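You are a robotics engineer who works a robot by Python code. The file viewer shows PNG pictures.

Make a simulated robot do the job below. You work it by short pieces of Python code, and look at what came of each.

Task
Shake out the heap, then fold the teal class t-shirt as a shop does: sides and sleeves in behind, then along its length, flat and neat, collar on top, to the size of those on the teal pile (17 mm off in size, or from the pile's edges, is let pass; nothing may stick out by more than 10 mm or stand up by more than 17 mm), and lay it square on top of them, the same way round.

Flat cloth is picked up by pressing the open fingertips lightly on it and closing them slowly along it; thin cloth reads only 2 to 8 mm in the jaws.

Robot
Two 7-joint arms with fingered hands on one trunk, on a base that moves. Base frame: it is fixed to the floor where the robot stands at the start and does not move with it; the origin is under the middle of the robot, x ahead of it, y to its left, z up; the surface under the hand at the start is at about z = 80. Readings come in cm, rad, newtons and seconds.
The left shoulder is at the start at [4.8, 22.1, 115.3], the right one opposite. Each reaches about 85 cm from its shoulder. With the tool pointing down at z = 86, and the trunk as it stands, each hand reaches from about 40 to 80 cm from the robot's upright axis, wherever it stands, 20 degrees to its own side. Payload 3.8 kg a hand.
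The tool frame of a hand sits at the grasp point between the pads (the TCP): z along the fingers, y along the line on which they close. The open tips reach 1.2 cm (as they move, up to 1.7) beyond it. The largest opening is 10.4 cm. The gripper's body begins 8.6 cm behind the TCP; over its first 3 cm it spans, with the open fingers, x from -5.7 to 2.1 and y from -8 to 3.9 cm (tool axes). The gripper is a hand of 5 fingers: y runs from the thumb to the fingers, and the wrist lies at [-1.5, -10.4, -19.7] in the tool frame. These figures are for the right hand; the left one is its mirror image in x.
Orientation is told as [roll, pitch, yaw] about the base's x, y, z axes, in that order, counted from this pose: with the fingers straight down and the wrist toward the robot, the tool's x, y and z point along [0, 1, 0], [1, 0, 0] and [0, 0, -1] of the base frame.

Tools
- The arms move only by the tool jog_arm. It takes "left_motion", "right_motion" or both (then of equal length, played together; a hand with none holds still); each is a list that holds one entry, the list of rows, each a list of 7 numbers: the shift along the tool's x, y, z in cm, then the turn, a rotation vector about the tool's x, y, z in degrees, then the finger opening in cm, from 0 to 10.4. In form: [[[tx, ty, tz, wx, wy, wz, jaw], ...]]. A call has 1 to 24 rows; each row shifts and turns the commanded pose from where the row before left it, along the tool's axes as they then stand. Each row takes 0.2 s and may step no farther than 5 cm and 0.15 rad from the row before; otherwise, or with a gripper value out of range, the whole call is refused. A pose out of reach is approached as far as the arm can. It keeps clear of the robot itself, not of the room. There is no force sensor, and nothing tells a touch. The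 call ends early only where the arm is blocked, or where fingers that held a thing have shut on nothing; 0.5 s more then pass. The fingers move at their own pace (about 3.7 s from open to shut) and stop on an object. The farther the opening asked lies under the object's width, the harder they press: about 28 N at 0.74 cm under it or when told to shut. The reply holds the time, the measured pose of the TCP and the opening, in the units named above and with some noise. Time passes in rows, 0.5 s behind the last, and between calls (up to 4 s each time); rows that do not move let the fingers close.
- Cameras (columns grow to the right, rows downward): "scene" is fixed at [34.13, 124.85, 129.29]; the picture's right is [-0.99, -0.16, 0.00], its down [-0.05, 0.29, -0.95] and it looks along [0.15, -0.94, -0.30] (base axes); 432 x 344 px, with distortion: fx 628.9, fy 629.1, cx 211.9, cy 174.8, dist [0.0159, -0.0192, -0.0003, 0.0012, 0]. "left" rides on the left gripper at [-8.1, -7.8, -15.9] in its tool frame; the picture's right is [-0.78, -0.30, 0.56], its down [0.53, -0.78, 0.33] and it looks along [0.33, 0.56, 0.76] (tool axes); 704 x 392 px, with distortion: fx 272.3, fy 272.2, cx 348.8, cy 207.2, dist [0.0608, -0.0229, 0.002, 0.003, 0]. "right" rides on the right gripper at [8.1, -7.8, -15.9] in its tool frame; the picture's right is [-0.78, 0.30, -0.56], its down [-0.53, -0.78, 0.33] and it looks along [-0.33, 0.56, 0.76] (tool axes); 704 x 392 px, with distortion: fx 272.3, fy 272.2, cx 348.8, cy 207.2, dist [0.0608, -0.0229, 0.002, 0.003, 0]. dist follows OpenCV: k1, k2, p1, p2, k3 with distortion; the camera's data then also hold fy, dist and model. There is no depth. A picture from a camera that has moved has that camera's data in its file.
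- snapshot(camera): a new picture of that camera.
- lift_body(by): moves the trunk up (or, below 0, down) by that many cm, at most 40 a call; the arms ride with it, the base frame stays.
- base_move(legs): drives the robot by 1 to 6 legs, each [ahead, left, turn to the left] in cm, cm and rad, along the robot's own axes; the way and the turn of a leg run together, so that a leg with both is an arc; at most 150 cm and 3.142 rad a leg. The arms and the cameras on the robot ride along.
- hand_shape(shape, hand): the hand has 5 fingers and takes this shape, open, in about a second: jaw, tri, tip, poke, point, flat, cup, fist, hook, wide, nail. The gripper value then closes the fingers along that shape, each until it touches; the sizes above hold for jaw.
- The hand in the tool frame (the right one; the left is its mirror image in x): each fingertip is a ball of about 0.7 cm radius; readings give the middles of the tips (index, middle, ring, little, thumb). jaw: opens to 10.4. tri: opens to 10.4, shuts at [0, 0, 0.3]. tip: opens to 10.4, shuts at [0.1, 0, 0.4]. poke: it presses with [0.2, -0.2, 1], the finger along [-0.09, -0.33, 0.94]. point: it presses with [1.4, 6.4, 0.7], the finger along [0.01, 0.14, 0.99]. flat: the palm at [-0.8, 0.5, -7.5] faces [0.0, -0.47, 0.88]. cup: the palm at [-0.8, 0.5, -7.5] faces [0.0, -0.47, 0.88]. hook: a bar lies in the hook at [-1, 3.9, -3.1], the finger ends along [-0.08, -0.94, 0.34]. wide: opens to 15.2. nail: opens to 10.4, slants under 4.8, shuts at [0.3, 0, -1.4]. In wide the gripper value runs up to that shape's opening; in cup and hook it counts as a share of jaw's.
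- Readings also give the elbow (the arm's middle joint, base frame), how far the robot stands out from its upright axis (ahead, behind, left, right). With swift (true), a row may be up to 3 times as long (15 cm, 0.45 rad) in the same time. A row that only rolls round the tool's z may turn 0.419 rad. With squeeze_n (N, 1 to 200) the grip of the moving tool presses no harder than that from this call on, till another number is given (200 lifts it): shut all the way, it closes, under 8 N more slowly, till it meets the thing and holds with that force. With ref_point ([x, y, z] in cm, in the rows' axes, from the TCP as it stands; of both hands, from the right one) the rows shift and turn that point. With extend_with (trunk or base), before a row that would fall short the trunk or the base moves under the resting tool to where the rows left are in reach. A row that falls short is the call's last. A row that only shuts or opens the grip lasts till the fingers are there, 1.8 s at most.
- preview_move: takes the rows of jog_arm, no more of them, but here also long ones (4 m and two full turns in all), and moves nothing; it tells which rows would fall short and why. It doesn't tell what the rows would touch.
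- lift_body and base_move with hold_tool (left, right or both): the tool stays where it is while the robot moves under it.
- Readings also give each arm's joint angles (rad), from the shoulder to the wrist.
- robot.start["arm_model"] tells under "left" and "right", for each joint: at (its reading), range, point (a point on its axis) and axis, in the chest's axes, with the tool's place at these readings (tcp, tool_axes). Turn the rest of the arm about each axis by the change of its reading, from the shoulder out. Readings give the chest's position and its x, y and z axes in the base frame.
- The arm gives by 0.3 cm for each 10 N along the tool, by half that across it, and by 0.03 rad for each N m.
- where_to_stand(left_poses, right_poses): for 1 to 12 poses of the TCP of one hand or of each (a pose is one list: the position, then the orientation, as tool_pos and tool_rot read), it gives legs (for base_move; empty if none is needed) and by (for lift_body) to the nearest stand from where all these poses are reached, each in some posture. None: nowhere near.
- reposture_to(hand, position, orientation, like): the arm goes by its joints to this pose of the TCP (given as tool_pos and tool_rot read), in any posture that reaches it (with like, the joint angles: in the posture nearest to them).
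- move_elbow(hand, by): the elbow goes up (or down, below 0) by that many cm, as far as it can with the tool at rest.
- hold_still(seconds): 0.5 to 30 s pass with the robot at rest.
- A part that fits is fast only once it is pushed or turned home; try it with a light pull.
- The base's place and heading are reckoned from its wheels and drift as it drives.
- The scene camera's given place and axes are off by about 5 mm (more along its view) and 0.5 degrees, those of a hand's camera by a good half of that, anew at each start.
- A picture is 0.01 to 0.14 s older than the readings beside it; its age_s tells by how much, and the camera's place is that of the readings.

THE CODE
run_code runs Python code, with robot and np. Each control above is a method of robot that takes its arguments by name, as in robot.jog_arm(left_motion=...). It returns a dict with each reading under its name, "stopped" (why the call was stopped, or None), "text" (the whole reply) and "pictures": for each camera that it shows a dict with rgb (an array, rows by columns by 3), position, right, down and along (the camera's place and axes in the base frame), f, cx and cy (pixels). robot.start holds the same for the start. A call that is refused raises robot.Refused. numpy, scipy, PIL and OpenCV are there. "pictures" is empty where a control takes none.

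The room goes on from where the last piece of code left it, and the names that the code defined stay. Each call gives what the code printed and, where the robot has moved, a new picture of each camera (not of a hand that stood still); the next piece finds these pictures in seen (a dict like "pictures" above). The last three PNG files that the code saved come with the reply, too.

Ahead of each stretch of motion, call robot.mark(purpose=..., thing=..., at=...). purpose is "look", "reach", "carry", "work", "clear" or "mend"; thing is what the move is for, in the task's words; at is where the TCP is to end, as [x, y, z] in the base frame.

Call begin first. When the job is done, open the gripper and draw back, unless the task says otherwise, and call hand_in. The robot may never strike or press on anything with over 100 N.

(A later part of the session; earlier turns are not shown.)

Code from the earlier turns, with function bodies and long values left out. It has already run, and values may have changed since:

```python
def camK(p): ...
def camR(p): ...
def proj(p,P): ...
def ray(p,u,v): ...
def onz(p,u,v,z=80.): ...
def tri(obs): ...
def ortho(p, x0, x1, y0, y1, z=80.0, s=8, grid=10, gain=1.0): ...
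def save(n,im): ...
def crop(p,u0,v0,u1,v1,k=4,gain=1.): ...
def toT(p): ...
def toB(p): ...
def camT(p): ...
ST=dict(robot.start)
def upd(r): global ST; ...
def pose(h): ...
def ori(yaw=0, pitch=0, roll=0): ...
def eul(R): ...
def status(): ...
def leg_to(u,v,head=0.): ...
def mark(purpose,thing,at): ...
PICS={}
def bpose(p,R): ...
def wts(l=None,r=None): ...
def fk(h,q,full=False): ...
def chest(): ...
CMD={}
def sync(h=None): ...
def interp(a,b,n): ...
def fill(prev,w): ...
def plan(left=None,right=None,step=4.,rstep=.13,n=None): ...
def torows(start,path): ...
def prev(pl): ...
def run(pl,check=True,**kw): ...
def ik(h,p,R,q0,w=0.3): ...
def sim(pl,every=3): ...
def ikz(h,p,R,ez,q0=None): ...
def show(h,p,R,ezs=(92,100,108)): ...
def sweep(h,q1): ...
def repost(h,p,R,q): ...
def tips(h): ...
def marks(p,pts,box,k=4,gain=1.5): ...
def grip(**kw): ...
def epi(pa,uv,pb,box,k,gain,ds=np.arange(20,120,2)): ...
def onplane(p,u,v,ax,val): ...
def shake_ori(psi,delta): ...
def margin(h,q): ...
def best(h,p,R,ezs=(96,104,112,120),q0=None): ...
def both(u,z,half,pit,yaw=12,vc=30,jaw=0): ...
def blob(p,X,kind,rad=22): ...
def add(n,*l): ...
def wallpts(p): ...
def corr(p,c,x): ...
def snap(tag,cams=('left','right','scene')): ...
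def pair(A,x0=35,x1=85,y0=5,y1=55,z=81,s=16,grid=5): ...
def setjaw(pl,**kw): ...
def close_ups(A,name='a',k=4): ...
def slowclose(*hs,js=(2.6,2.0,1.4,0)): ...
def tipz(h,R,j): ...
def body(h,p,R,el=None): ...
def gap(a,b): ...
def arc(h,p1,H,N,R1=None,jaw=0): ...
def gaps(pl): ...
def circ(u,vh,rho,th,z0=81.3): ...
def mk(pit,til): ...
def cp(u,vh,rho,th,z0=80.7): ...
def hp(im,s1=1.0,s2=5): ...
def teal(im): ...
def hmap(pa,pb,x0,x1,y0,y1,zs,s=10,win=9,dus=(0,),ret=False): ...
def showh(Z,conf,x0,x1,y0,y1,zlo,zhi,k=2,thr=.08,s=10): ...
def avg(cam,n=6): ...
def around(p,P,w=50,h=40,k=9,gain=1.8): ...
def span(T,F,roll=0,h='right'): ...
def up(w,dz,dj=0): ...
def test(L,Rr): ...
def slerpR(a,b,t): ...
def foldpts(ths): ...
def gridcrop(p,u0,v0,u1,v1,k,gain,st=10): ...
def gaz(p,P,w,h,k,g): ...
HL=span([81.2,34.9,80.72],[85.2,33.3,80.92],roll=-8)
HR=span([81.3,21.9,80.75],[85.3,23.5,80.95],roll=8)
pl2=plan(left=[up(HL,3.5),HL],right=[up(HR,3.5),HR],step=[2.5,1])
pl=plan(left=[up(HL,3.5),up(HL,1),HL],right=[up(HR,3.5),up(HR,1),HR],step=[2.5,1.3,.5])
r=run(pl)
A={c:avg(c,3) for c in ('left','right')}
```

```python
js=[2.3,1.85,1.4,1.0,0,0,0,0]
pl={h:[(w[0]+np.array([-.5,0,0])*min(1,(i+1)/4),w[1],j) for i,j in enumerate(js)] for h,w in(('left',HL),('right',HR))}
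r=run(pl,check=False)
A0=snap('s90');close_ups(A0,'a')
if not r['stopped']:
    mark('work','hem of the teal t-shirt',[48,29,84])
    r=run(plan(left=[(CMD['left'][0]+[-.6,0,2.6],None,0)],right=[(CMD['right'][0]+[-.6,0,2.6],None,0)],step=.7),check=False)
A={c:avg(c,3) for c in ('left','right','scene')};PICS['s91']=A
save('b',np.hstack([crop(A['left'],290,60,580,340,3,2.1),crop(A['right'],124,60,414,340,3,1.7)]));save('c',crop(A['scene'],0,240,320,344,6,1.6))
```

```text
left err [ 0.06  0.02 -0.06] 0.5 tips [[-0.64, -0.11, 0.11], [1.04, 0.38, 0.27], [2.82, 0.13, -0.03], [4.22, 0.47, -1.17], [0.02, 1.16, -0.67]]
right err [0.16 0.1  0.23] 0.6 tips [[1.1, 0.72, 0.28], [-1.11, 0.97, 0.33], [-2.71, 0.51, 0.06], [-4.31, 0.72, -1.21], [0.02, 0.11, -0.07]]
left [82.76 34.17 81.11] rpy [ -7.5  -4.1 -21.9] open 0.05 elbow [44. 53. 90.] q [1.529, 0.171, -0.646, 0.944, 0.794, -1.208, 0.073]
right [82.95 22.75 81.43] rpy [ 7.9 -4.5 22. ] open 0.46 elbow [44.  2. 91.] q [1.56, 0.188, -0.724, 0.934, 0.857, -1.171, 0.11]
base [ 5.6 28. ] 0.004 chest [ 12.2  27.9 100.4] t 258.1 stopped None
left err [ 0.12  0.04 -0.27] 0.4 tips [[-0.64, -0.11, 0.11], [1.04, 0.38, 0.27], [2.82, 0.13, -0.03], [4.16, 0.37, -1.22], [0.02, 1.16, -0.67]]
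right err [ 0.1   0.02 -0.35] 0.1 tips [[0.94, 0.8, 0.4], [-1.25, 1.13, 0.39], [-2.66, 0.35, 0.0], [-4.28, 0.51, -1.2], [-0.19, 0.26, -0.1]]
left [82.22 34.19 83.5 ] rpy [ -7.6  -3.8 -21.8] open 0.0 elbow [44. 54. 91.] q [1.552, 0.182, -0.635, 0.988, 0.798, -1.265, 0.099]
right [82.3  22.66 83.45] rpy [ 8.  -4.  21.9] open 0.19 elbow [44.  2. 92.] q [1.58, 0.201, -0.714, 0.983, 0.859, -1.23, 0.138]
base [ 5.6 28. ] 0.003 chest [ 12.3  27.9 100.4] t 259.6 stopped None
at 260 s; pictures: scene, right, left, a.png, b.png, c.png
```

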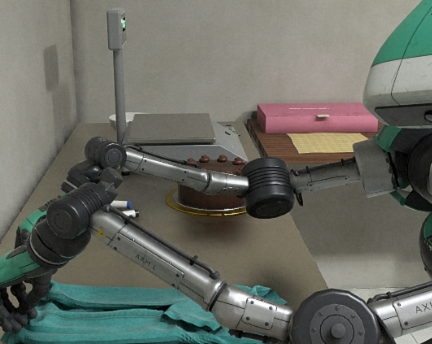

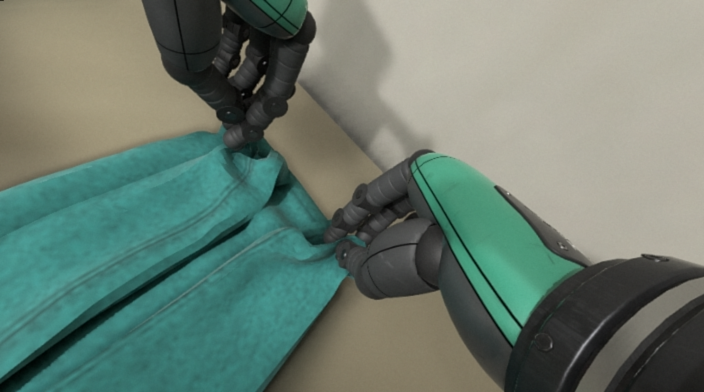

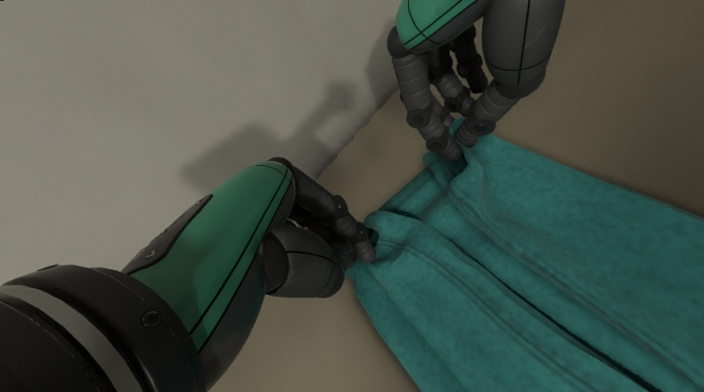

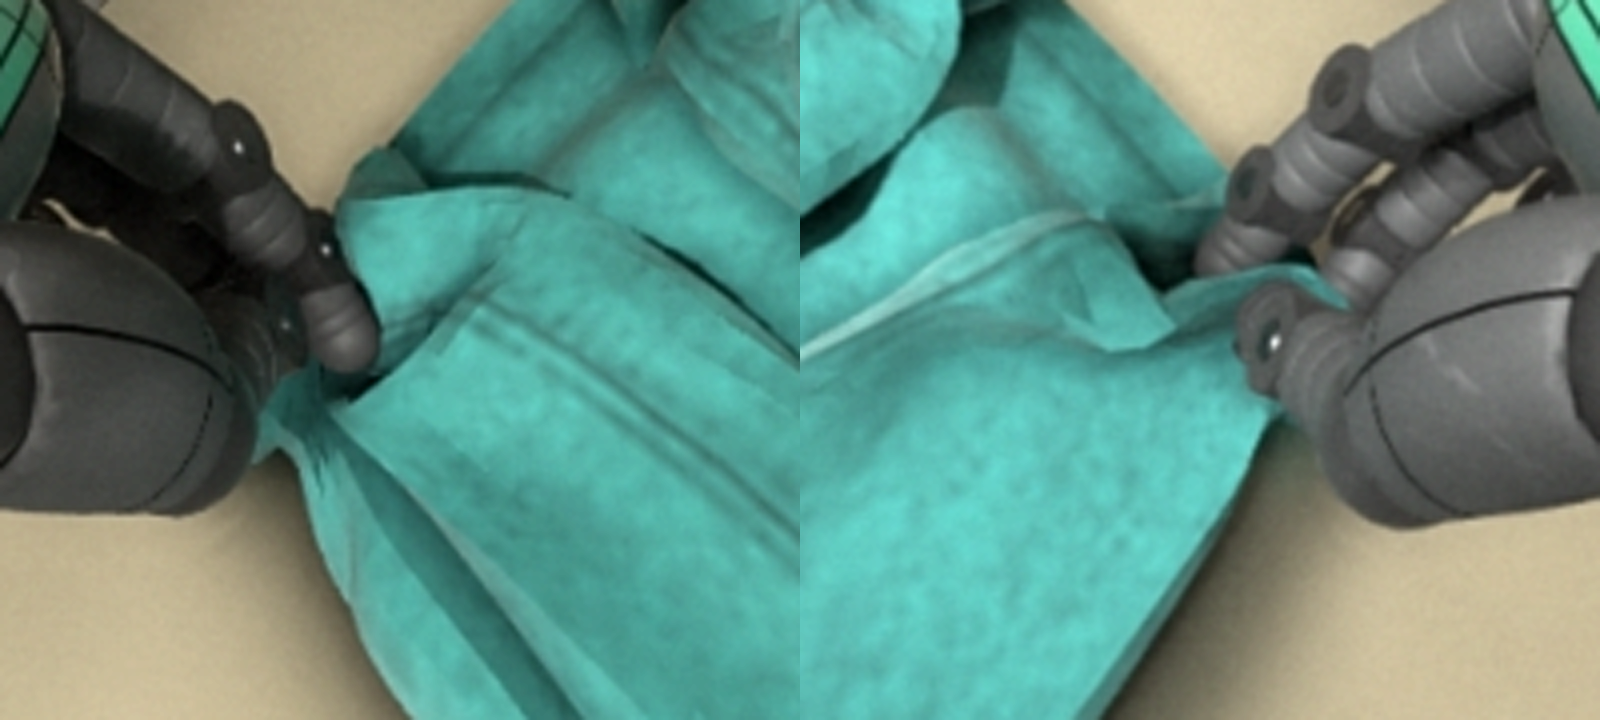

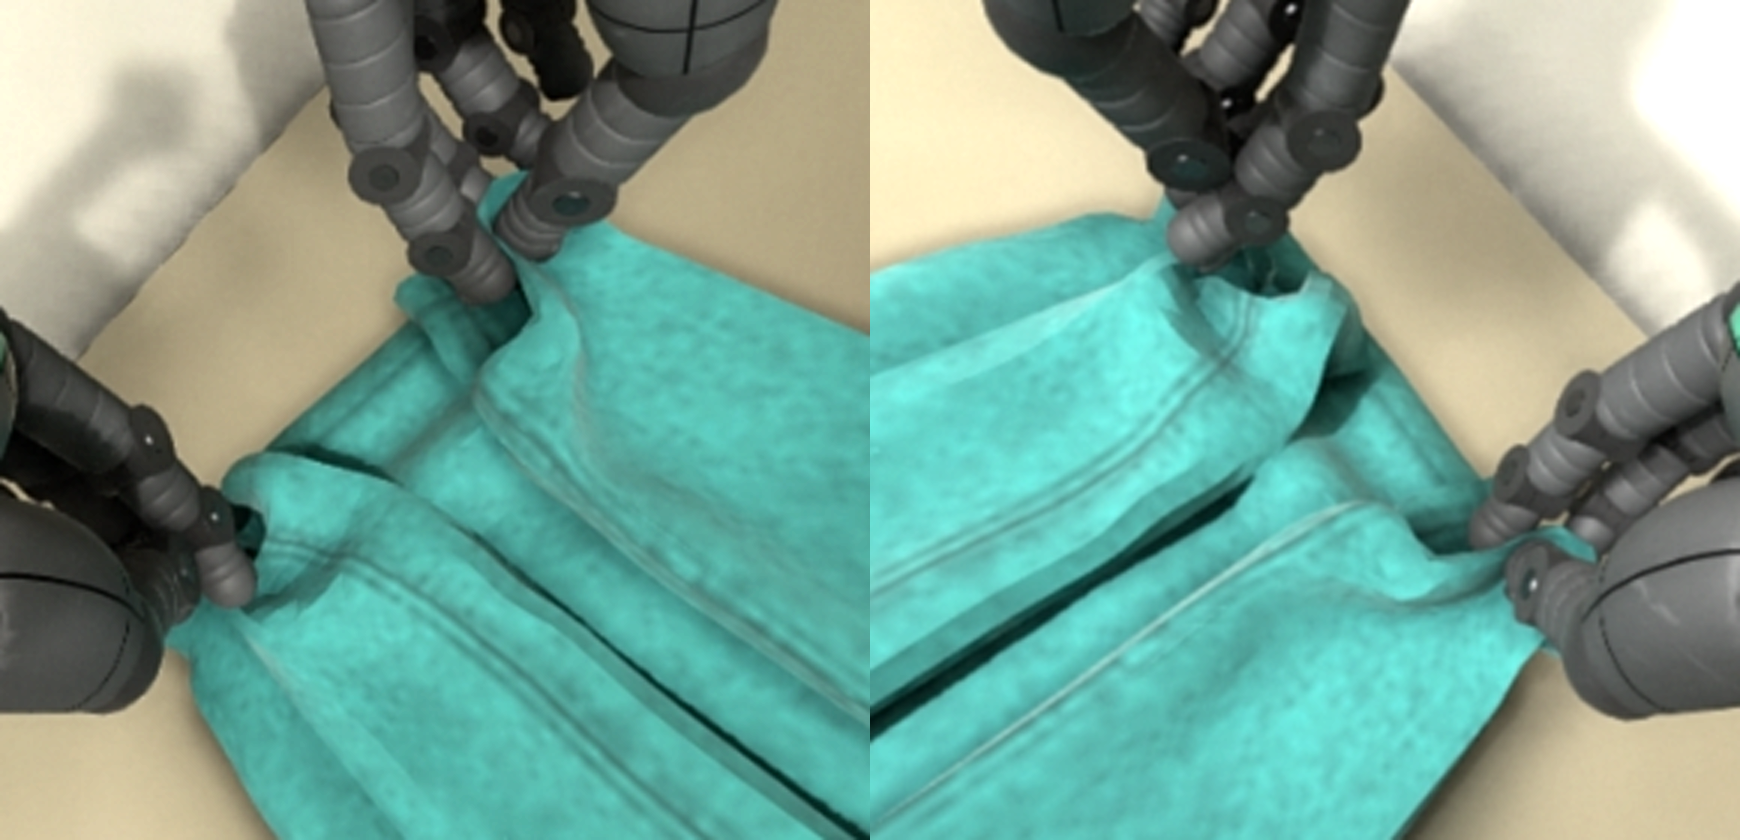

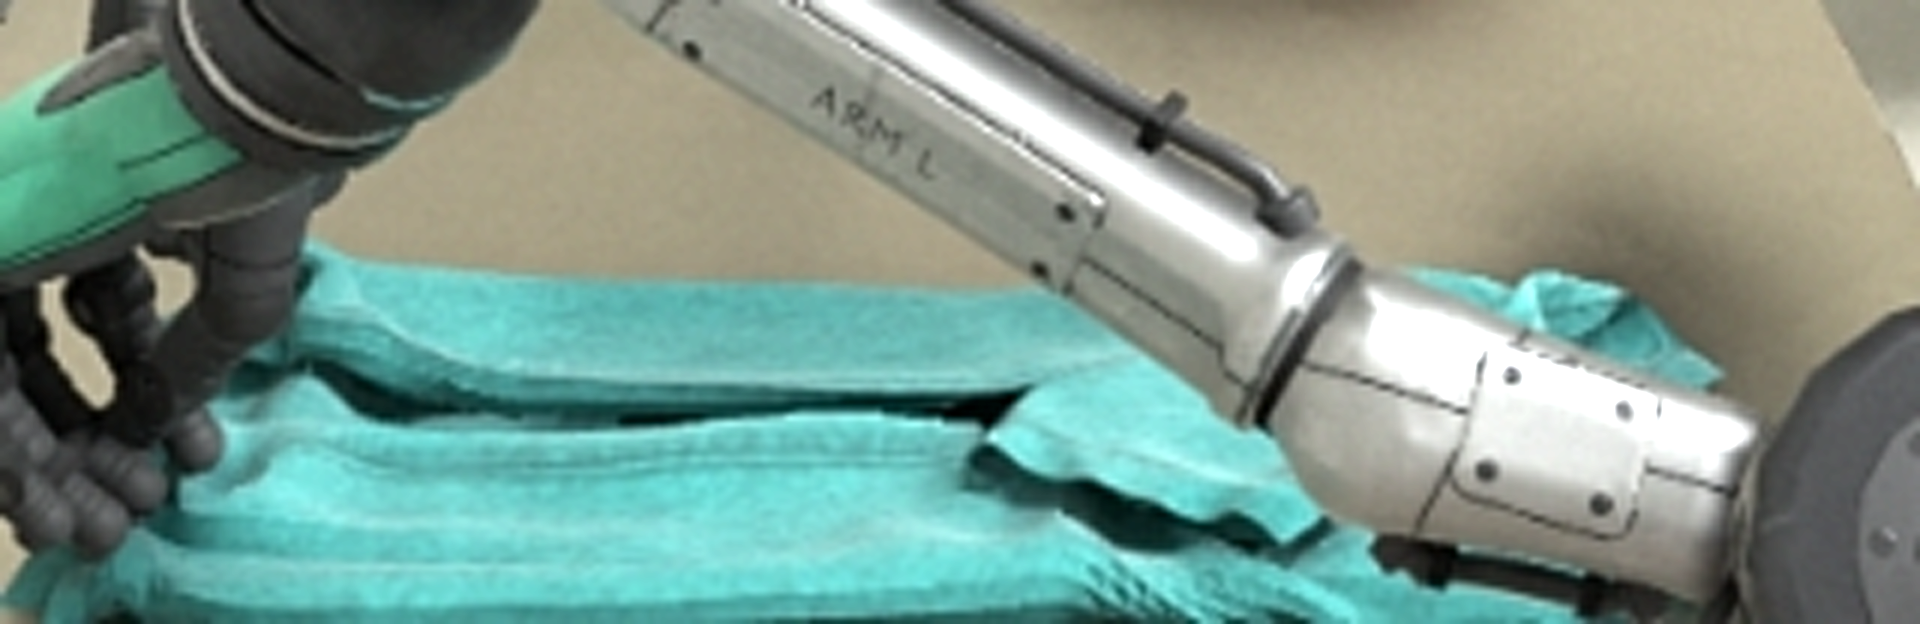

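```python
status()
import inspect
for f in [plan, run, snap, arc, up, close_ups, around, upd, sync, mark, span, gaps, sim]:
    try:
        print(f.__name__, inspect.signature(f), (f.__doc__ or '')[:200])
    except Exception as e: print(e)
A=snap('s92',('scene','left','right'))
print(type(A), A.keys() if hasattr(A,'keys') else None)
```

```text
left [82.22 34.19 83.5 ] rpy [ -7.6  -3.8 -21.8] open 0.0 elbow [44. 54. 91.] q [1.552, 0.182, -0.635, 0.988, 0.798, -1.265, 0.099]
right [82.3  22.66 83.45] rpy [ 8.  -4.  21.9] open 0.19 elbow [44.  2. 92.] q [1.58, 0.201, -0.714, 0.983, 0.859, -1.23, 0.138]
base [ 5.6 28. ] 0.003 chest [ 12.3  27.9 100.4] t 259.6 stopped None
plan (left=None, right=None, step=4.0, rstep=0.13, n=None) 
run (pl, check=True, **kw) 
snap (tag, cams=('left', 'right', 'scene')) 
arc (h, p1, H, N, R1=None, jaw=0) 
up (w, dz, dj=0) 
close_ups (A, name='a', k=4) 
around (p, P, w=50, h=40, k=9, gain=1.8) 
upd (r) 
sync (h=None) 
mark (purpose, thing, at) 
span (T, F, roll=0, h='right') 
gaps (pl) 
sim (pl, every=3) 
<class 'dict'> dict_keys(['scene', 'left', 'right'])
at 260 s; pictures: none, as the robot has not moved
```

```python
from PIL import Image
import cv2
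for k in A: print(k, A[k]['rgb'].shape)
def big(p,k=2): return cv2.resize(p['rgb'],None,fx=k,fy=k,interpolation=cv2.INTER_CUBIC)
save('l',big(A['left'],2)); save('r',big(A['right'],2)); save('s',big(A['scene'],3))
```

```text
scene (344, 432, 3)
left (392, 704, 3)
right (392, 704, 3)
at 260 s; pictures: l.png, r.png, s.png
```

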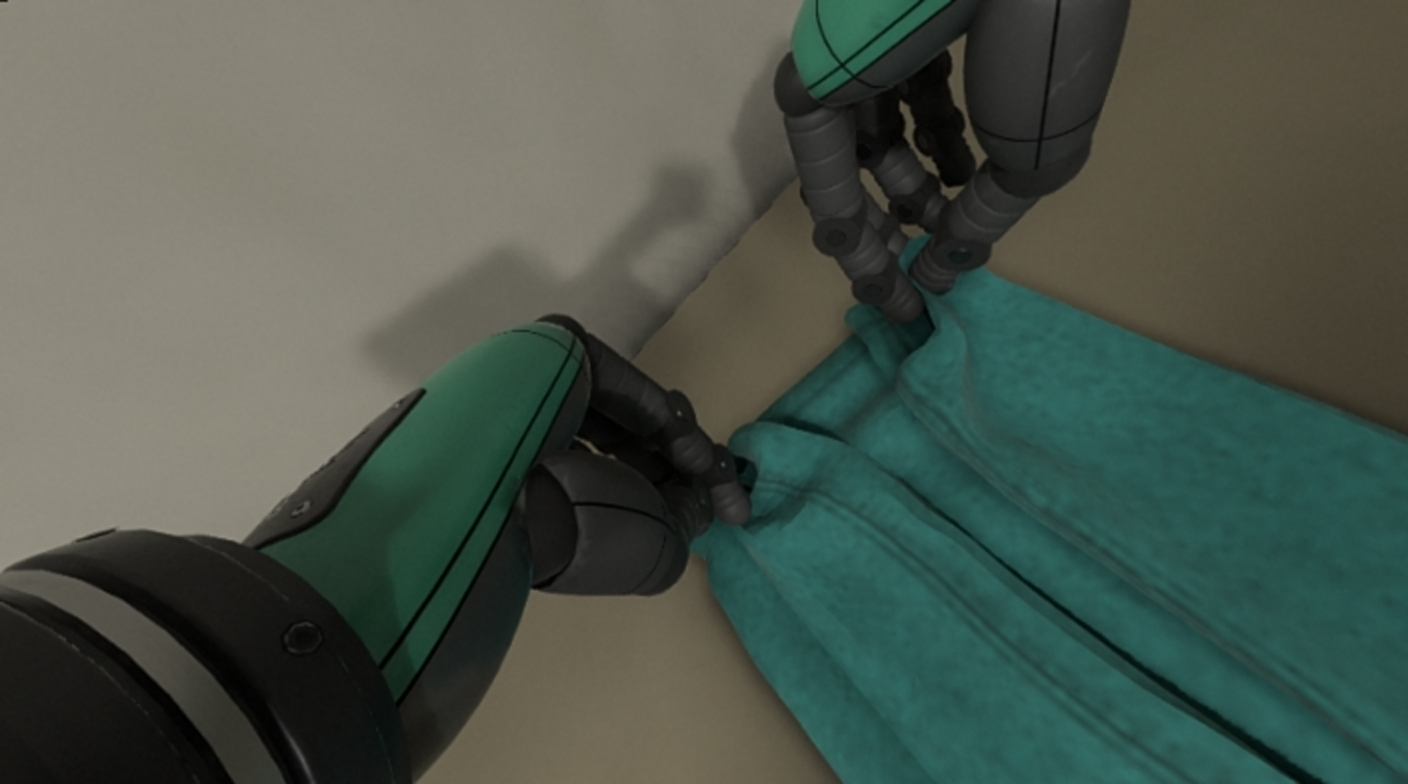

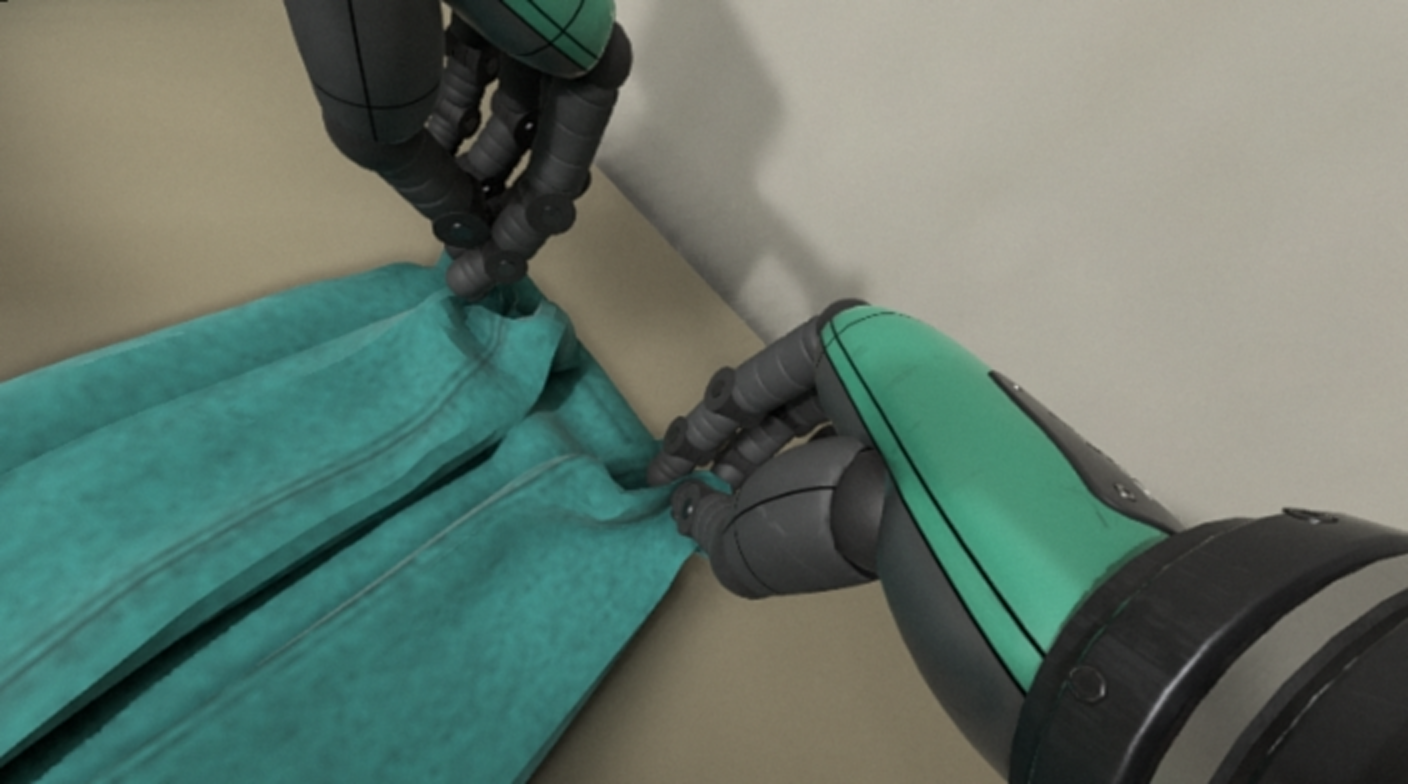

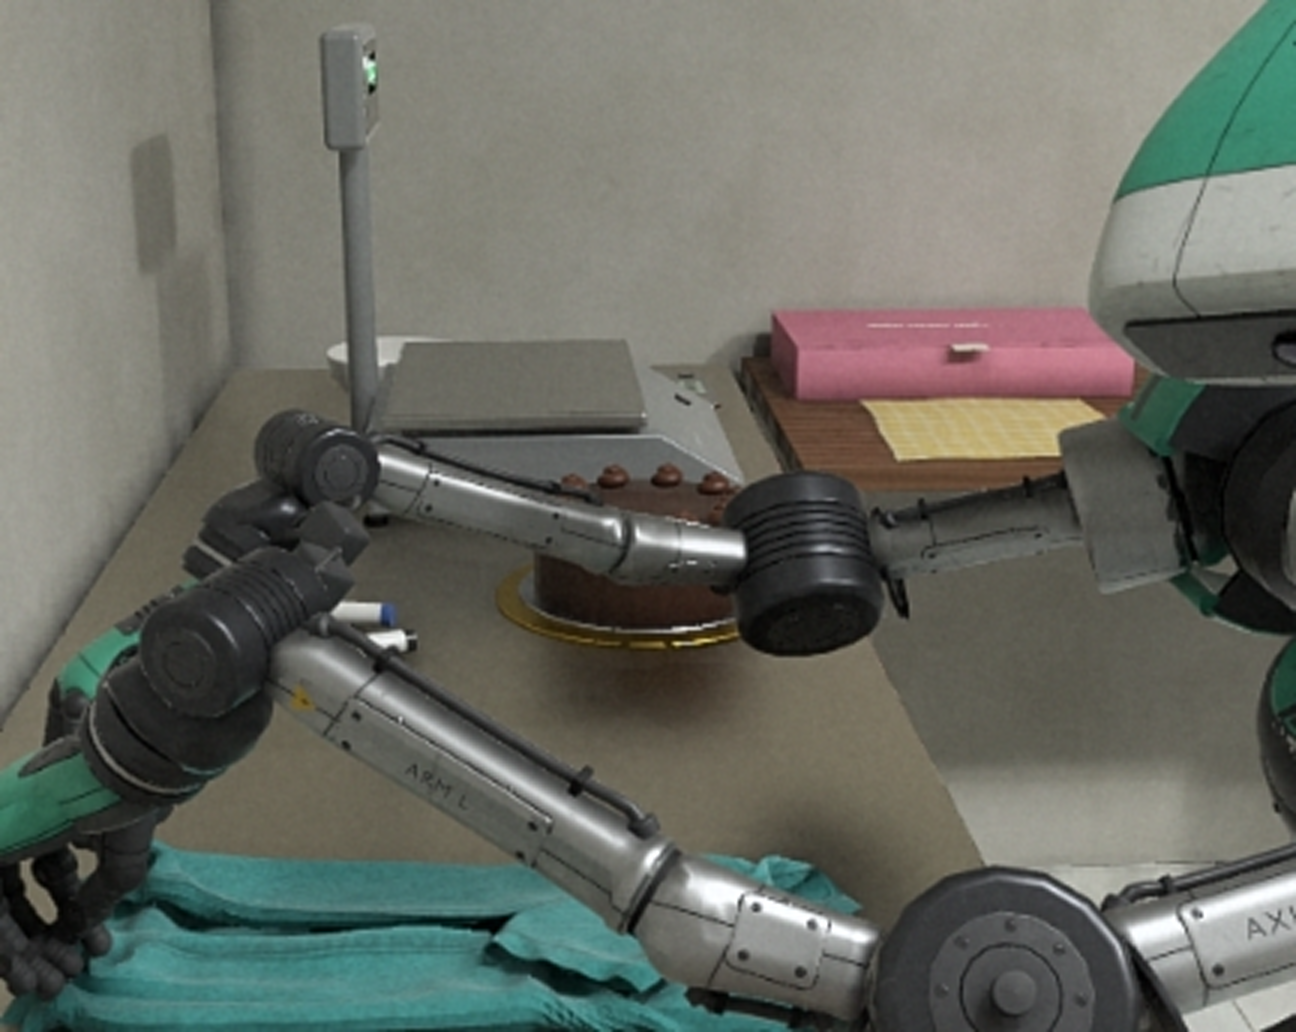

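```python
print(CMD['left'][0],CMD['right'][0],CMD['left'][2],CMD['right'][2])
pL,RL,_=CMD['left']; pR,RR,_=CMD['right']
mark('work','teal class t-shirt',[79.3,28.5,88.5])
pl=plan(left=[(np.array([79.3,34.3,88.5]),RL,0)],right=[(np.array([79.3,22.7,88.5]),RR,0)],step=1.2)
r=run(pl)
A=snap('s93')
save('l',big(A['left'],2)); save('r',big(A['right'],2)); save('s',big(A['scene'],3))
```

```text
[82.09570568 34.15418063 83.76575427] [82.19570568 22.64581937 83.79575427] 0.0 0.0
preview 5 rows: ok
left err [ 0.19 -0.02 -0.29] 0.4 tips [[-1.12, 0.72, 0.49], [1.18, 0.71, 0.34], [2.81, 0.41, -0.04], [4.13, 0.68, -1.18], [0.54, -0.61, 0.04]]
right err [ 0.12  0.06 -0.3 ] 0.1 tips [[0.94, 0.8, 0.4], [-1.14, 1.19, 0.52], [-2.66, 0.35, 0.0], [-4.28, 0.51, -1.2], [-0.19, 0.26, -0.1]]
left [79.49 34.28 88.21] rpy [ -7.6  -3.8 -21.9] open 0.38 elbow [44. 55. 91.] q [1.564, 0.225, -0.613, 1.157, 0.805, -1.403, 0.178]
right [79.42 22.76 88.2 ] rpy [ 8.  -4.  21.9] open 0.19 elbow [44.  0. 92.] q [1.59, 0.251, -0.691, 1.161, 0.86, -1.367, 0.23]
base [ 5.6 28. ] 0.003 chest [ 12.3  27.9 100.4] t 262.1 stopped None
at 262 s; pictures: scene, right, left, l.png, r.png, s.png
```

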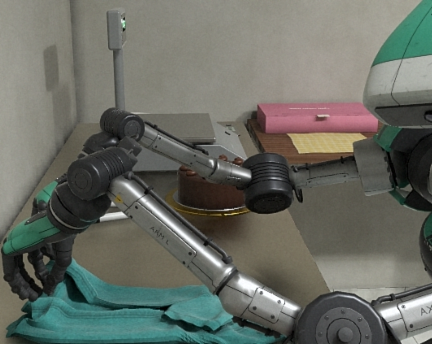

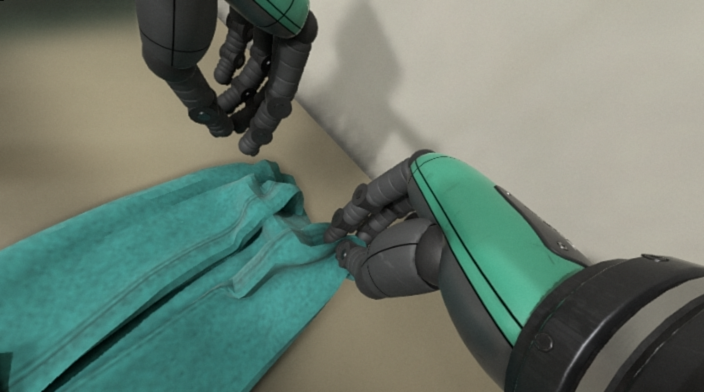

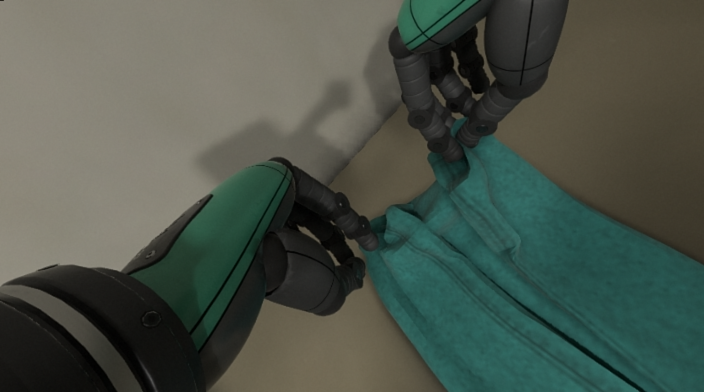

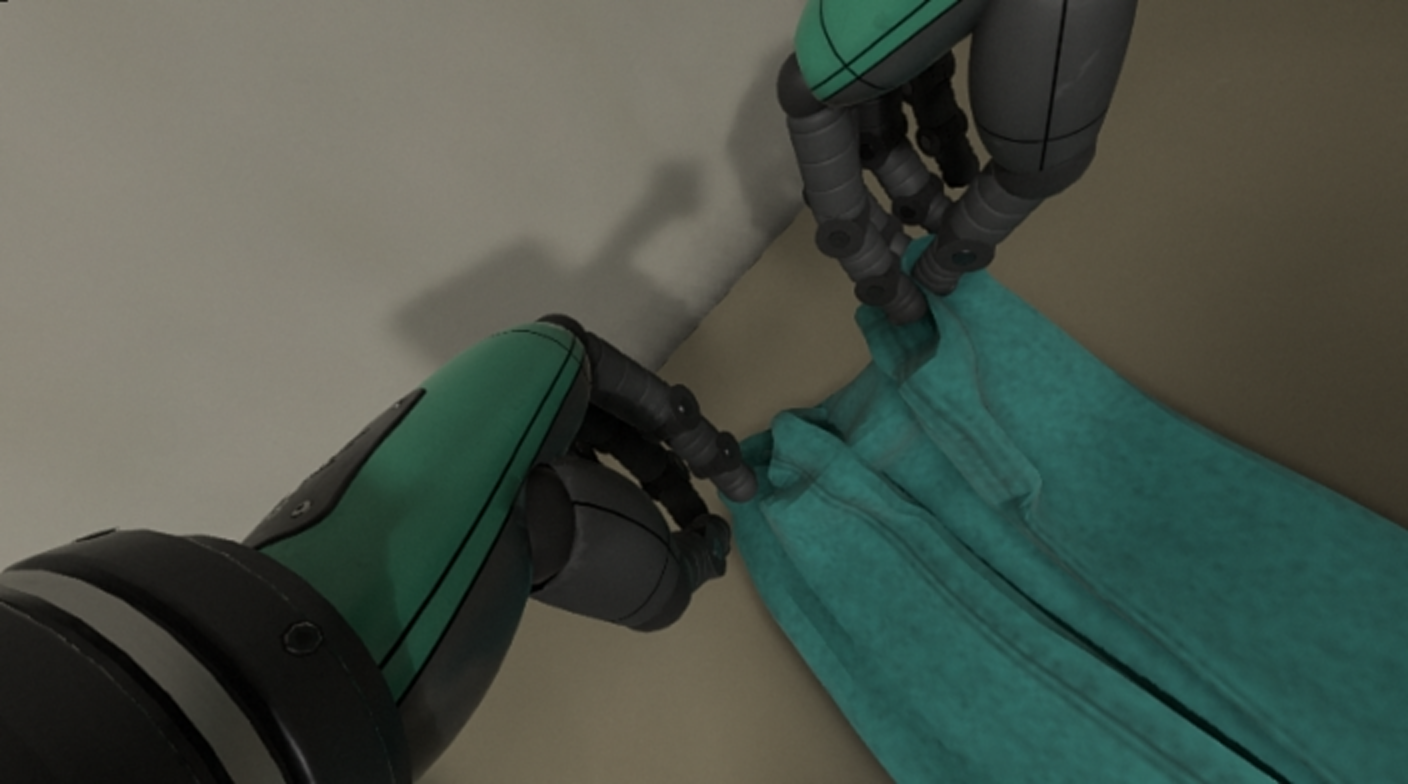

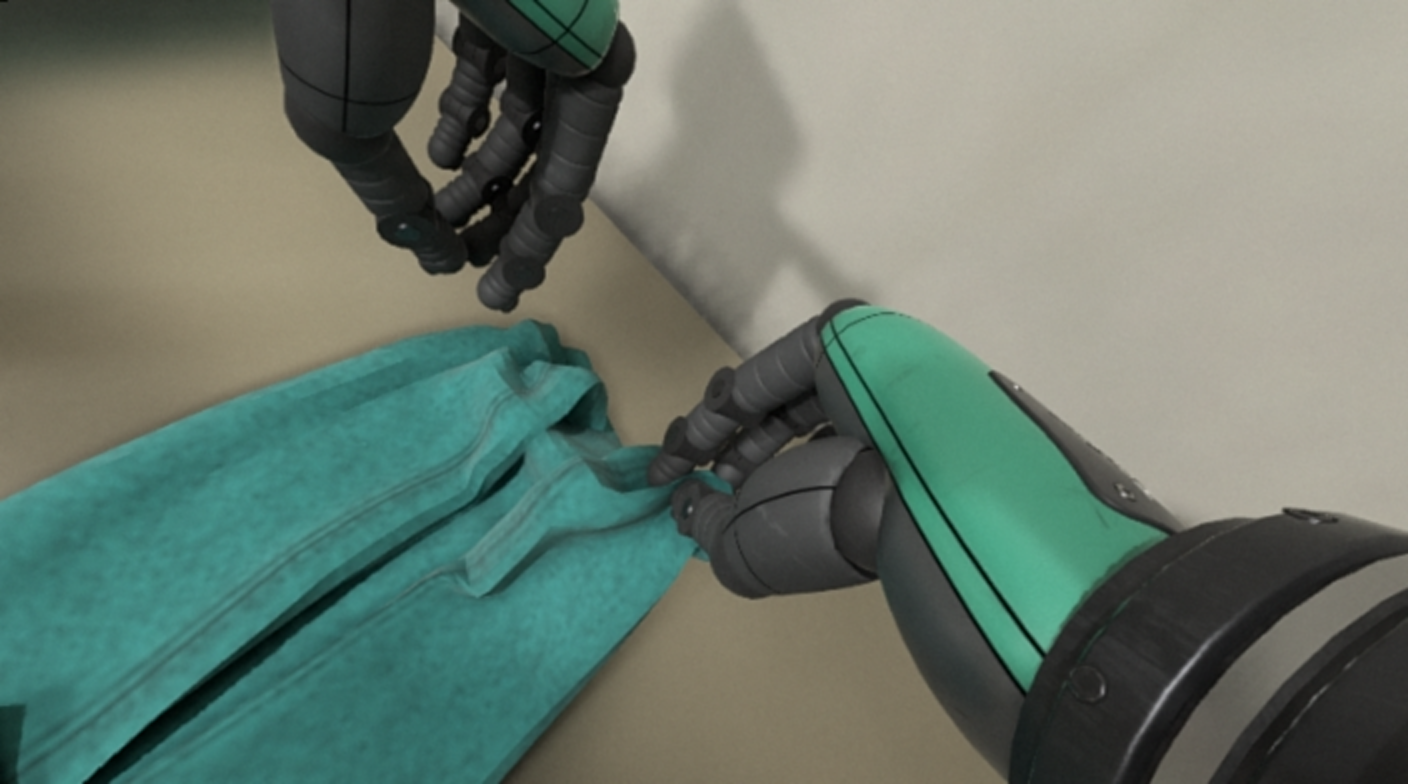

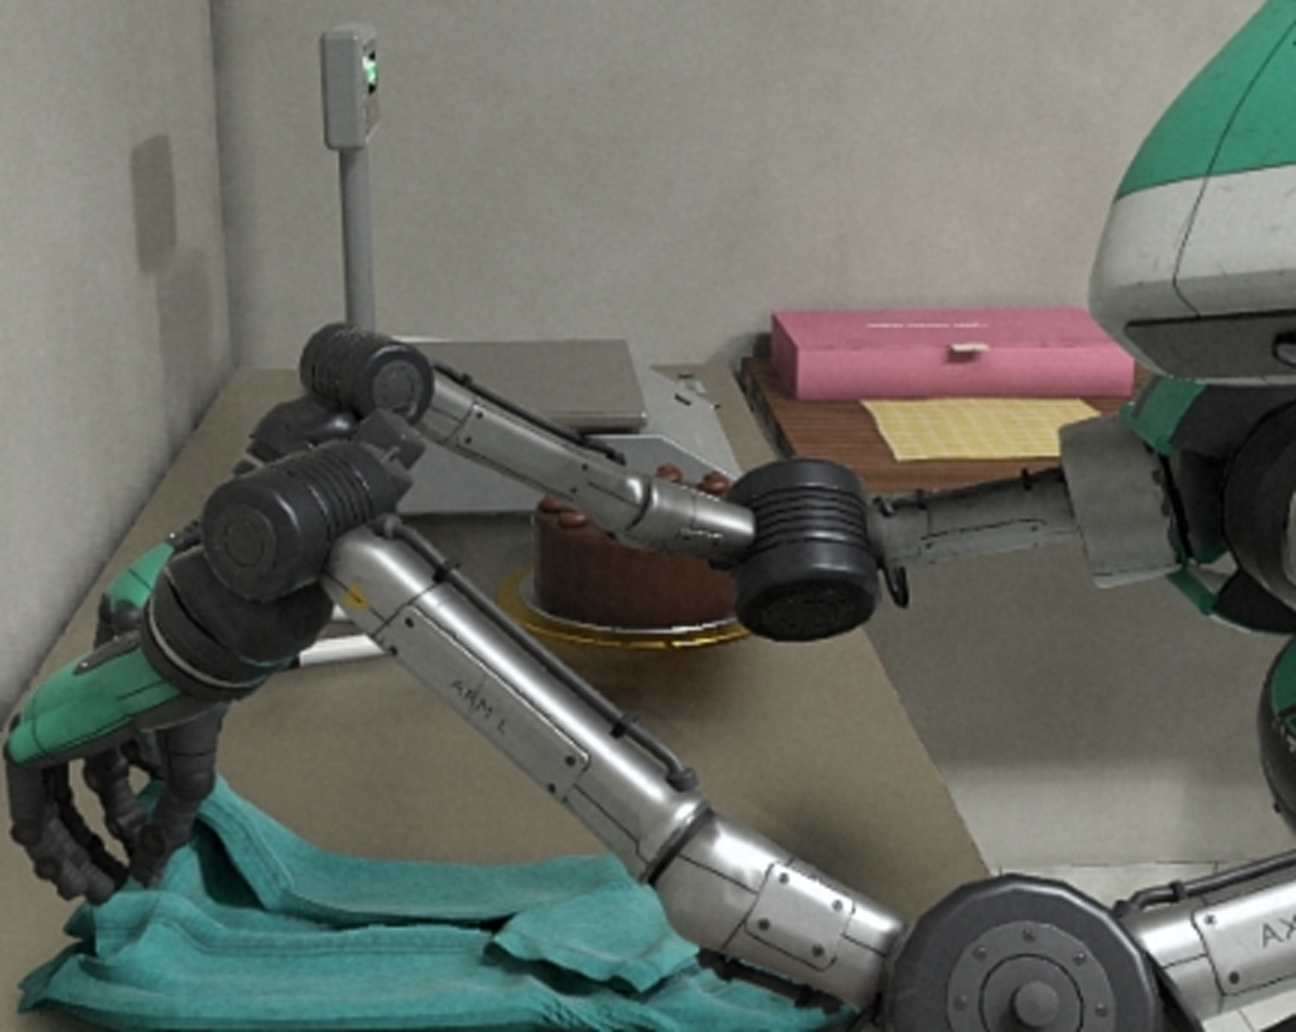

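```python
B={c:avg(c,6) for c in ('left','right','scene')}
PICS['s93a']=B
save('l',around(B['left'],np.array([83,31,82.]),w=75,h=60,k=9,gain=2.0))
save('r',around(B['right'],np.array([83,31,82.]),w=75,h=60,k=9,gain=1.4))
im=cv2.resize(B['scene']['rgb'][240:344,0:150],None,fx=10,fy=10,interpolation=cv2.INTER_CUBIC)
save('s',np.clip(im*1.5,0,255).astype(np.uint8))
```

```text
at 262 s; pictures: l.png, r.png, s.png
```

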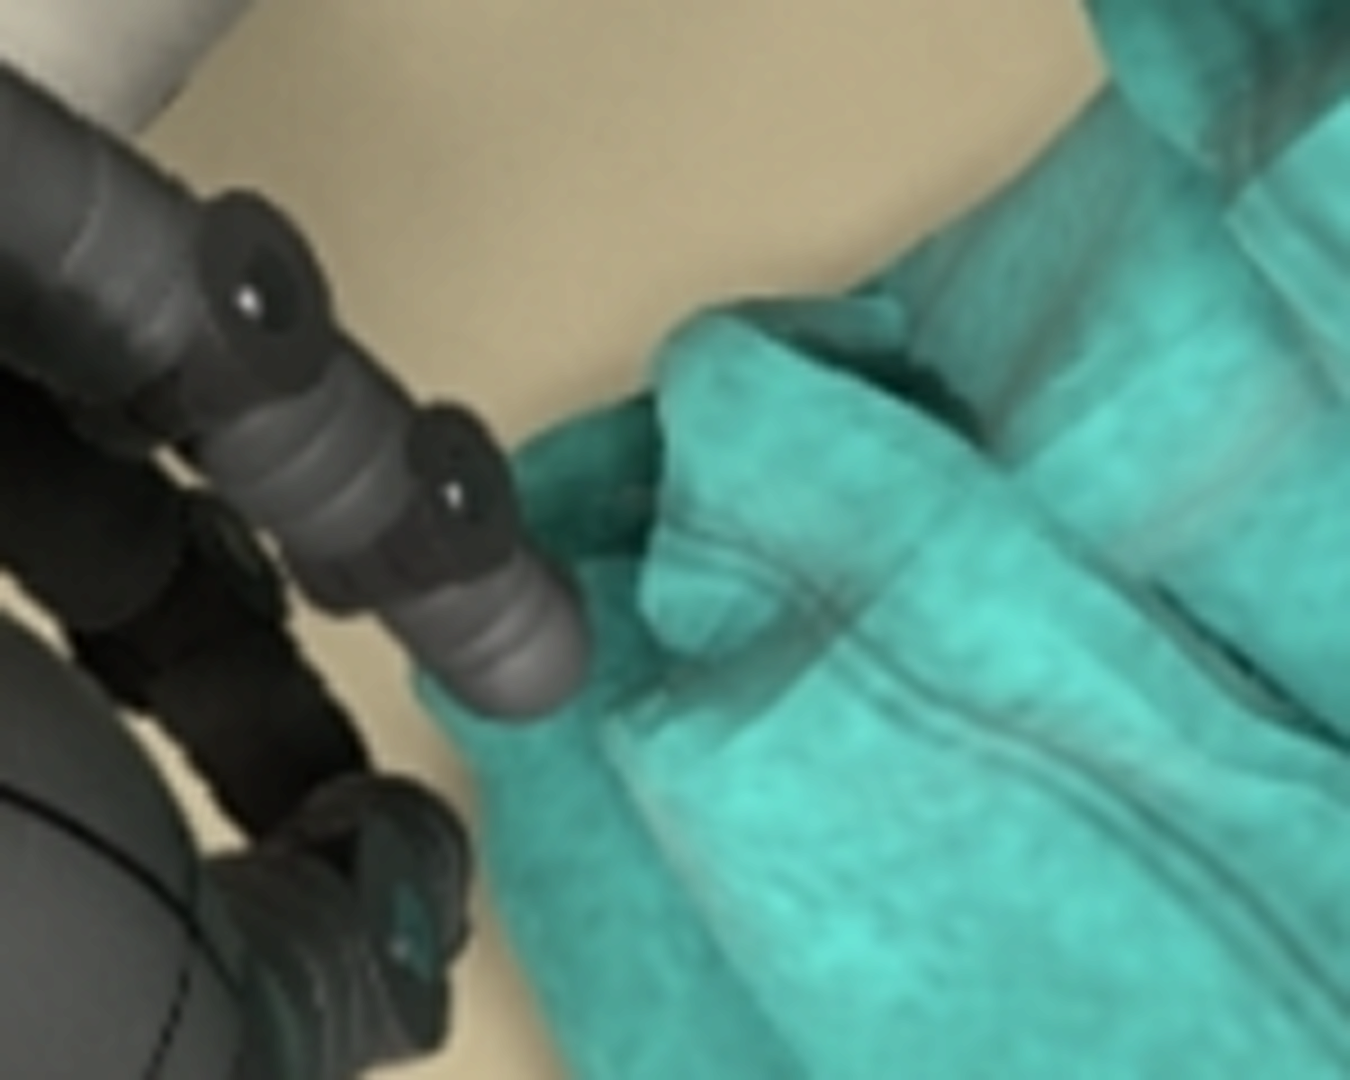

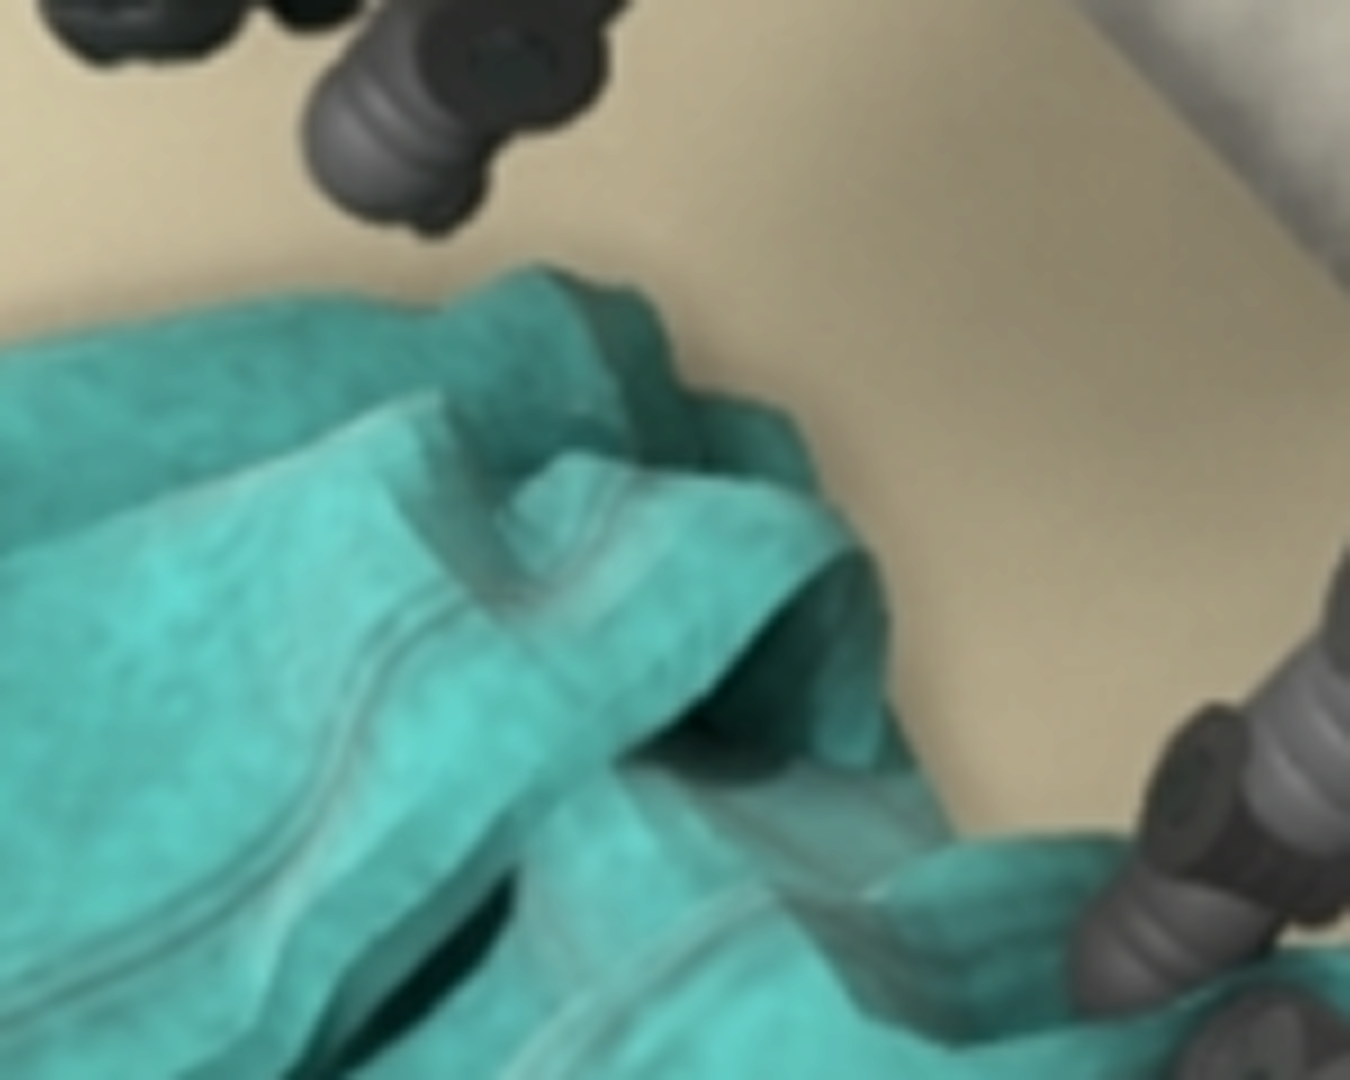

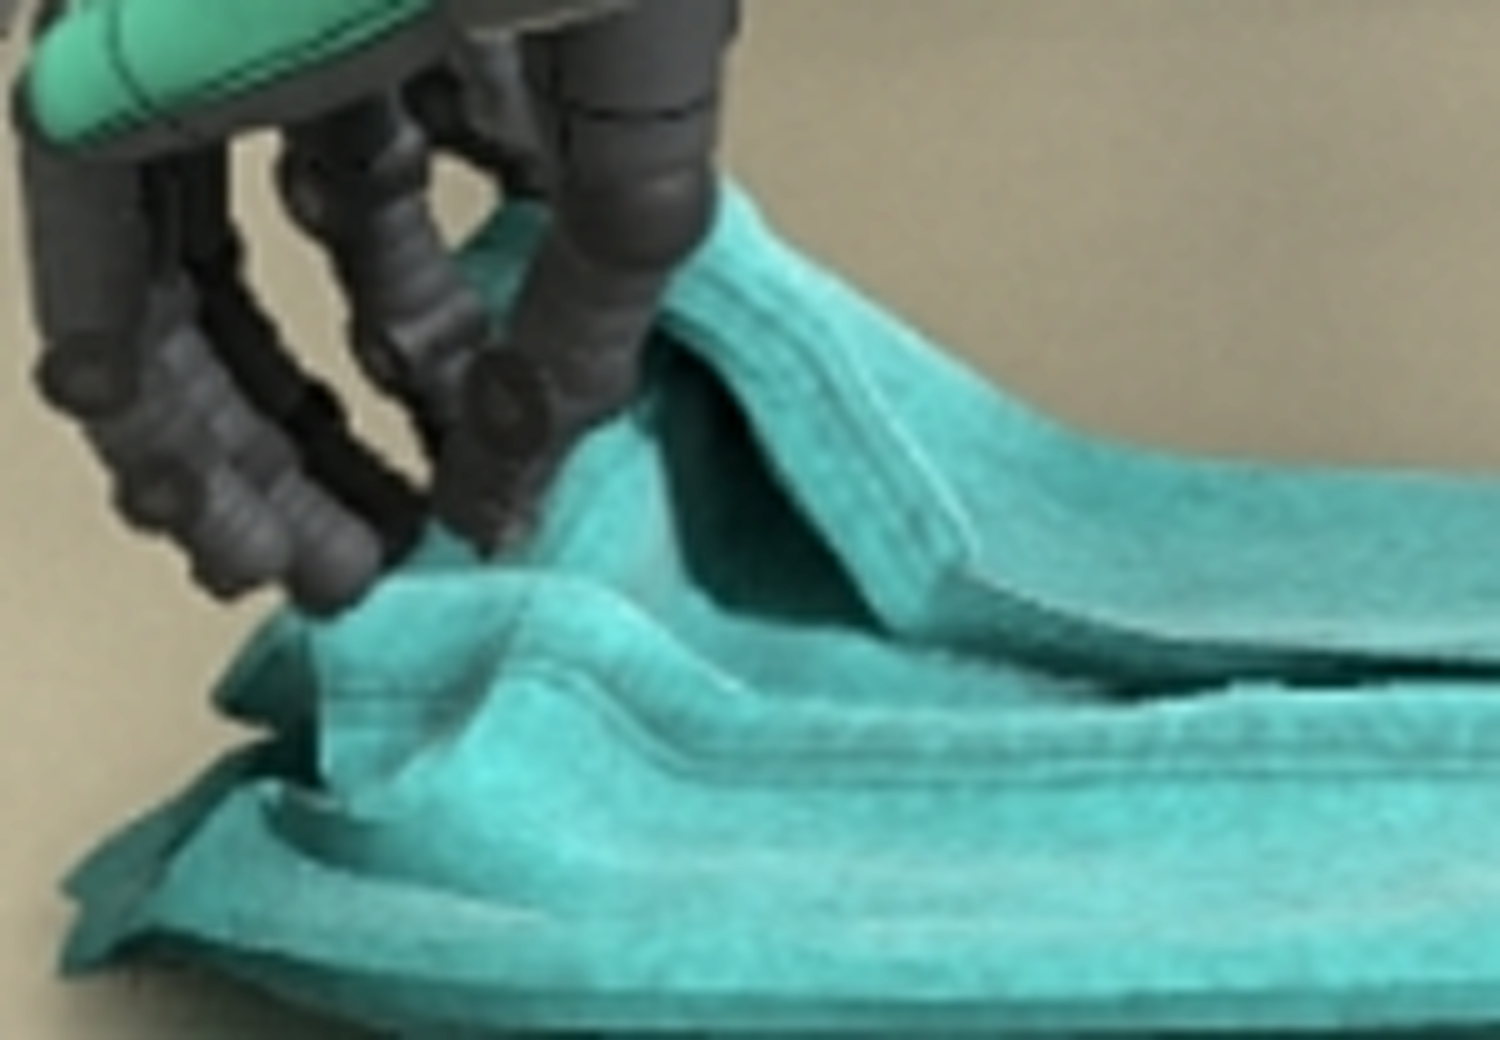

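```python
def o(p,P,w,h):
    uv=proj(p,np.array([P],float))[0].round().astype(int);H,W=p['rgb'].shape[:2]
    return int(np.clip(uv[0]-w,0,W-2*w)),int(np.clip(uv[1]-h,0,H-2*h))
ol=o(B['left'],[83,31,82],75,60); orr=o(B['right'],[83,31,82],75,60)
L=lambda x,y:(B['left'],ol[0]+x/9-.5,ol[1]+y/9-.5)
R_=lambda x,y:(B['right'],orr[0]+x/9-.5,orr[1]+y/9-.5)
S=lambda x,y:(B['scene'],x/10-.5,240+y/10-.5)
for nm,obs in [('flap ridge peak',[L(610,730),R_(440,395)]),('flap hem seam',[L(665,505),R_(640,470),S(318,690)]),('flap corner',[L(895,300),R_(840,765),S(215,695)]),('flap top',[L(700,320),R_(830,530),S(310,625)]),('corner',[L(415,675),R_(535,268),S(135,930)]),('corner2',[R_(635,290),S(62,970)]),('base',[R_(785,412),S(62,890)]),('peak2',[L(580,560),R_(630,440),S(265,783)])]:
    X,e=tri(obs);print(nm,X.round(1),np.round(e,2))
Z,conf,du=hmap(B['left'],B['right'],62,90,16,42,np.arange(80,89,.25),win=7,dus=(-.3,0,.3))
print(du)
save('h',showh(Z,conf,62,90,16,42,80,88,4))
save('p',pair(B,62,90,16,42,81.5,28,1))
```

```text
flap ridge peak [80.9 32.9 84.1] [0.01 0.01]
flap hem seam [82.4 31.1 83.6] [0.28 0.28 0.13]
flap corner [83.9 27.7 81.2] [0.58 0.87 1.12]
flap top [83.1 29.5 83.9] [0.33 0.21 0.26]
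corner [84.5 34.3 81.7] [0.32 0.31 0.1 ]
corner2 [85.7 34.1 80.9] [0.01 0.01]
base [86.2 32.  80.8] [0.09 0.09]
peak2 [83.2 32.  82.6] [0.19 0.16 0.05]
-0.3
at 262 s; pictures: h.png, p.png
```

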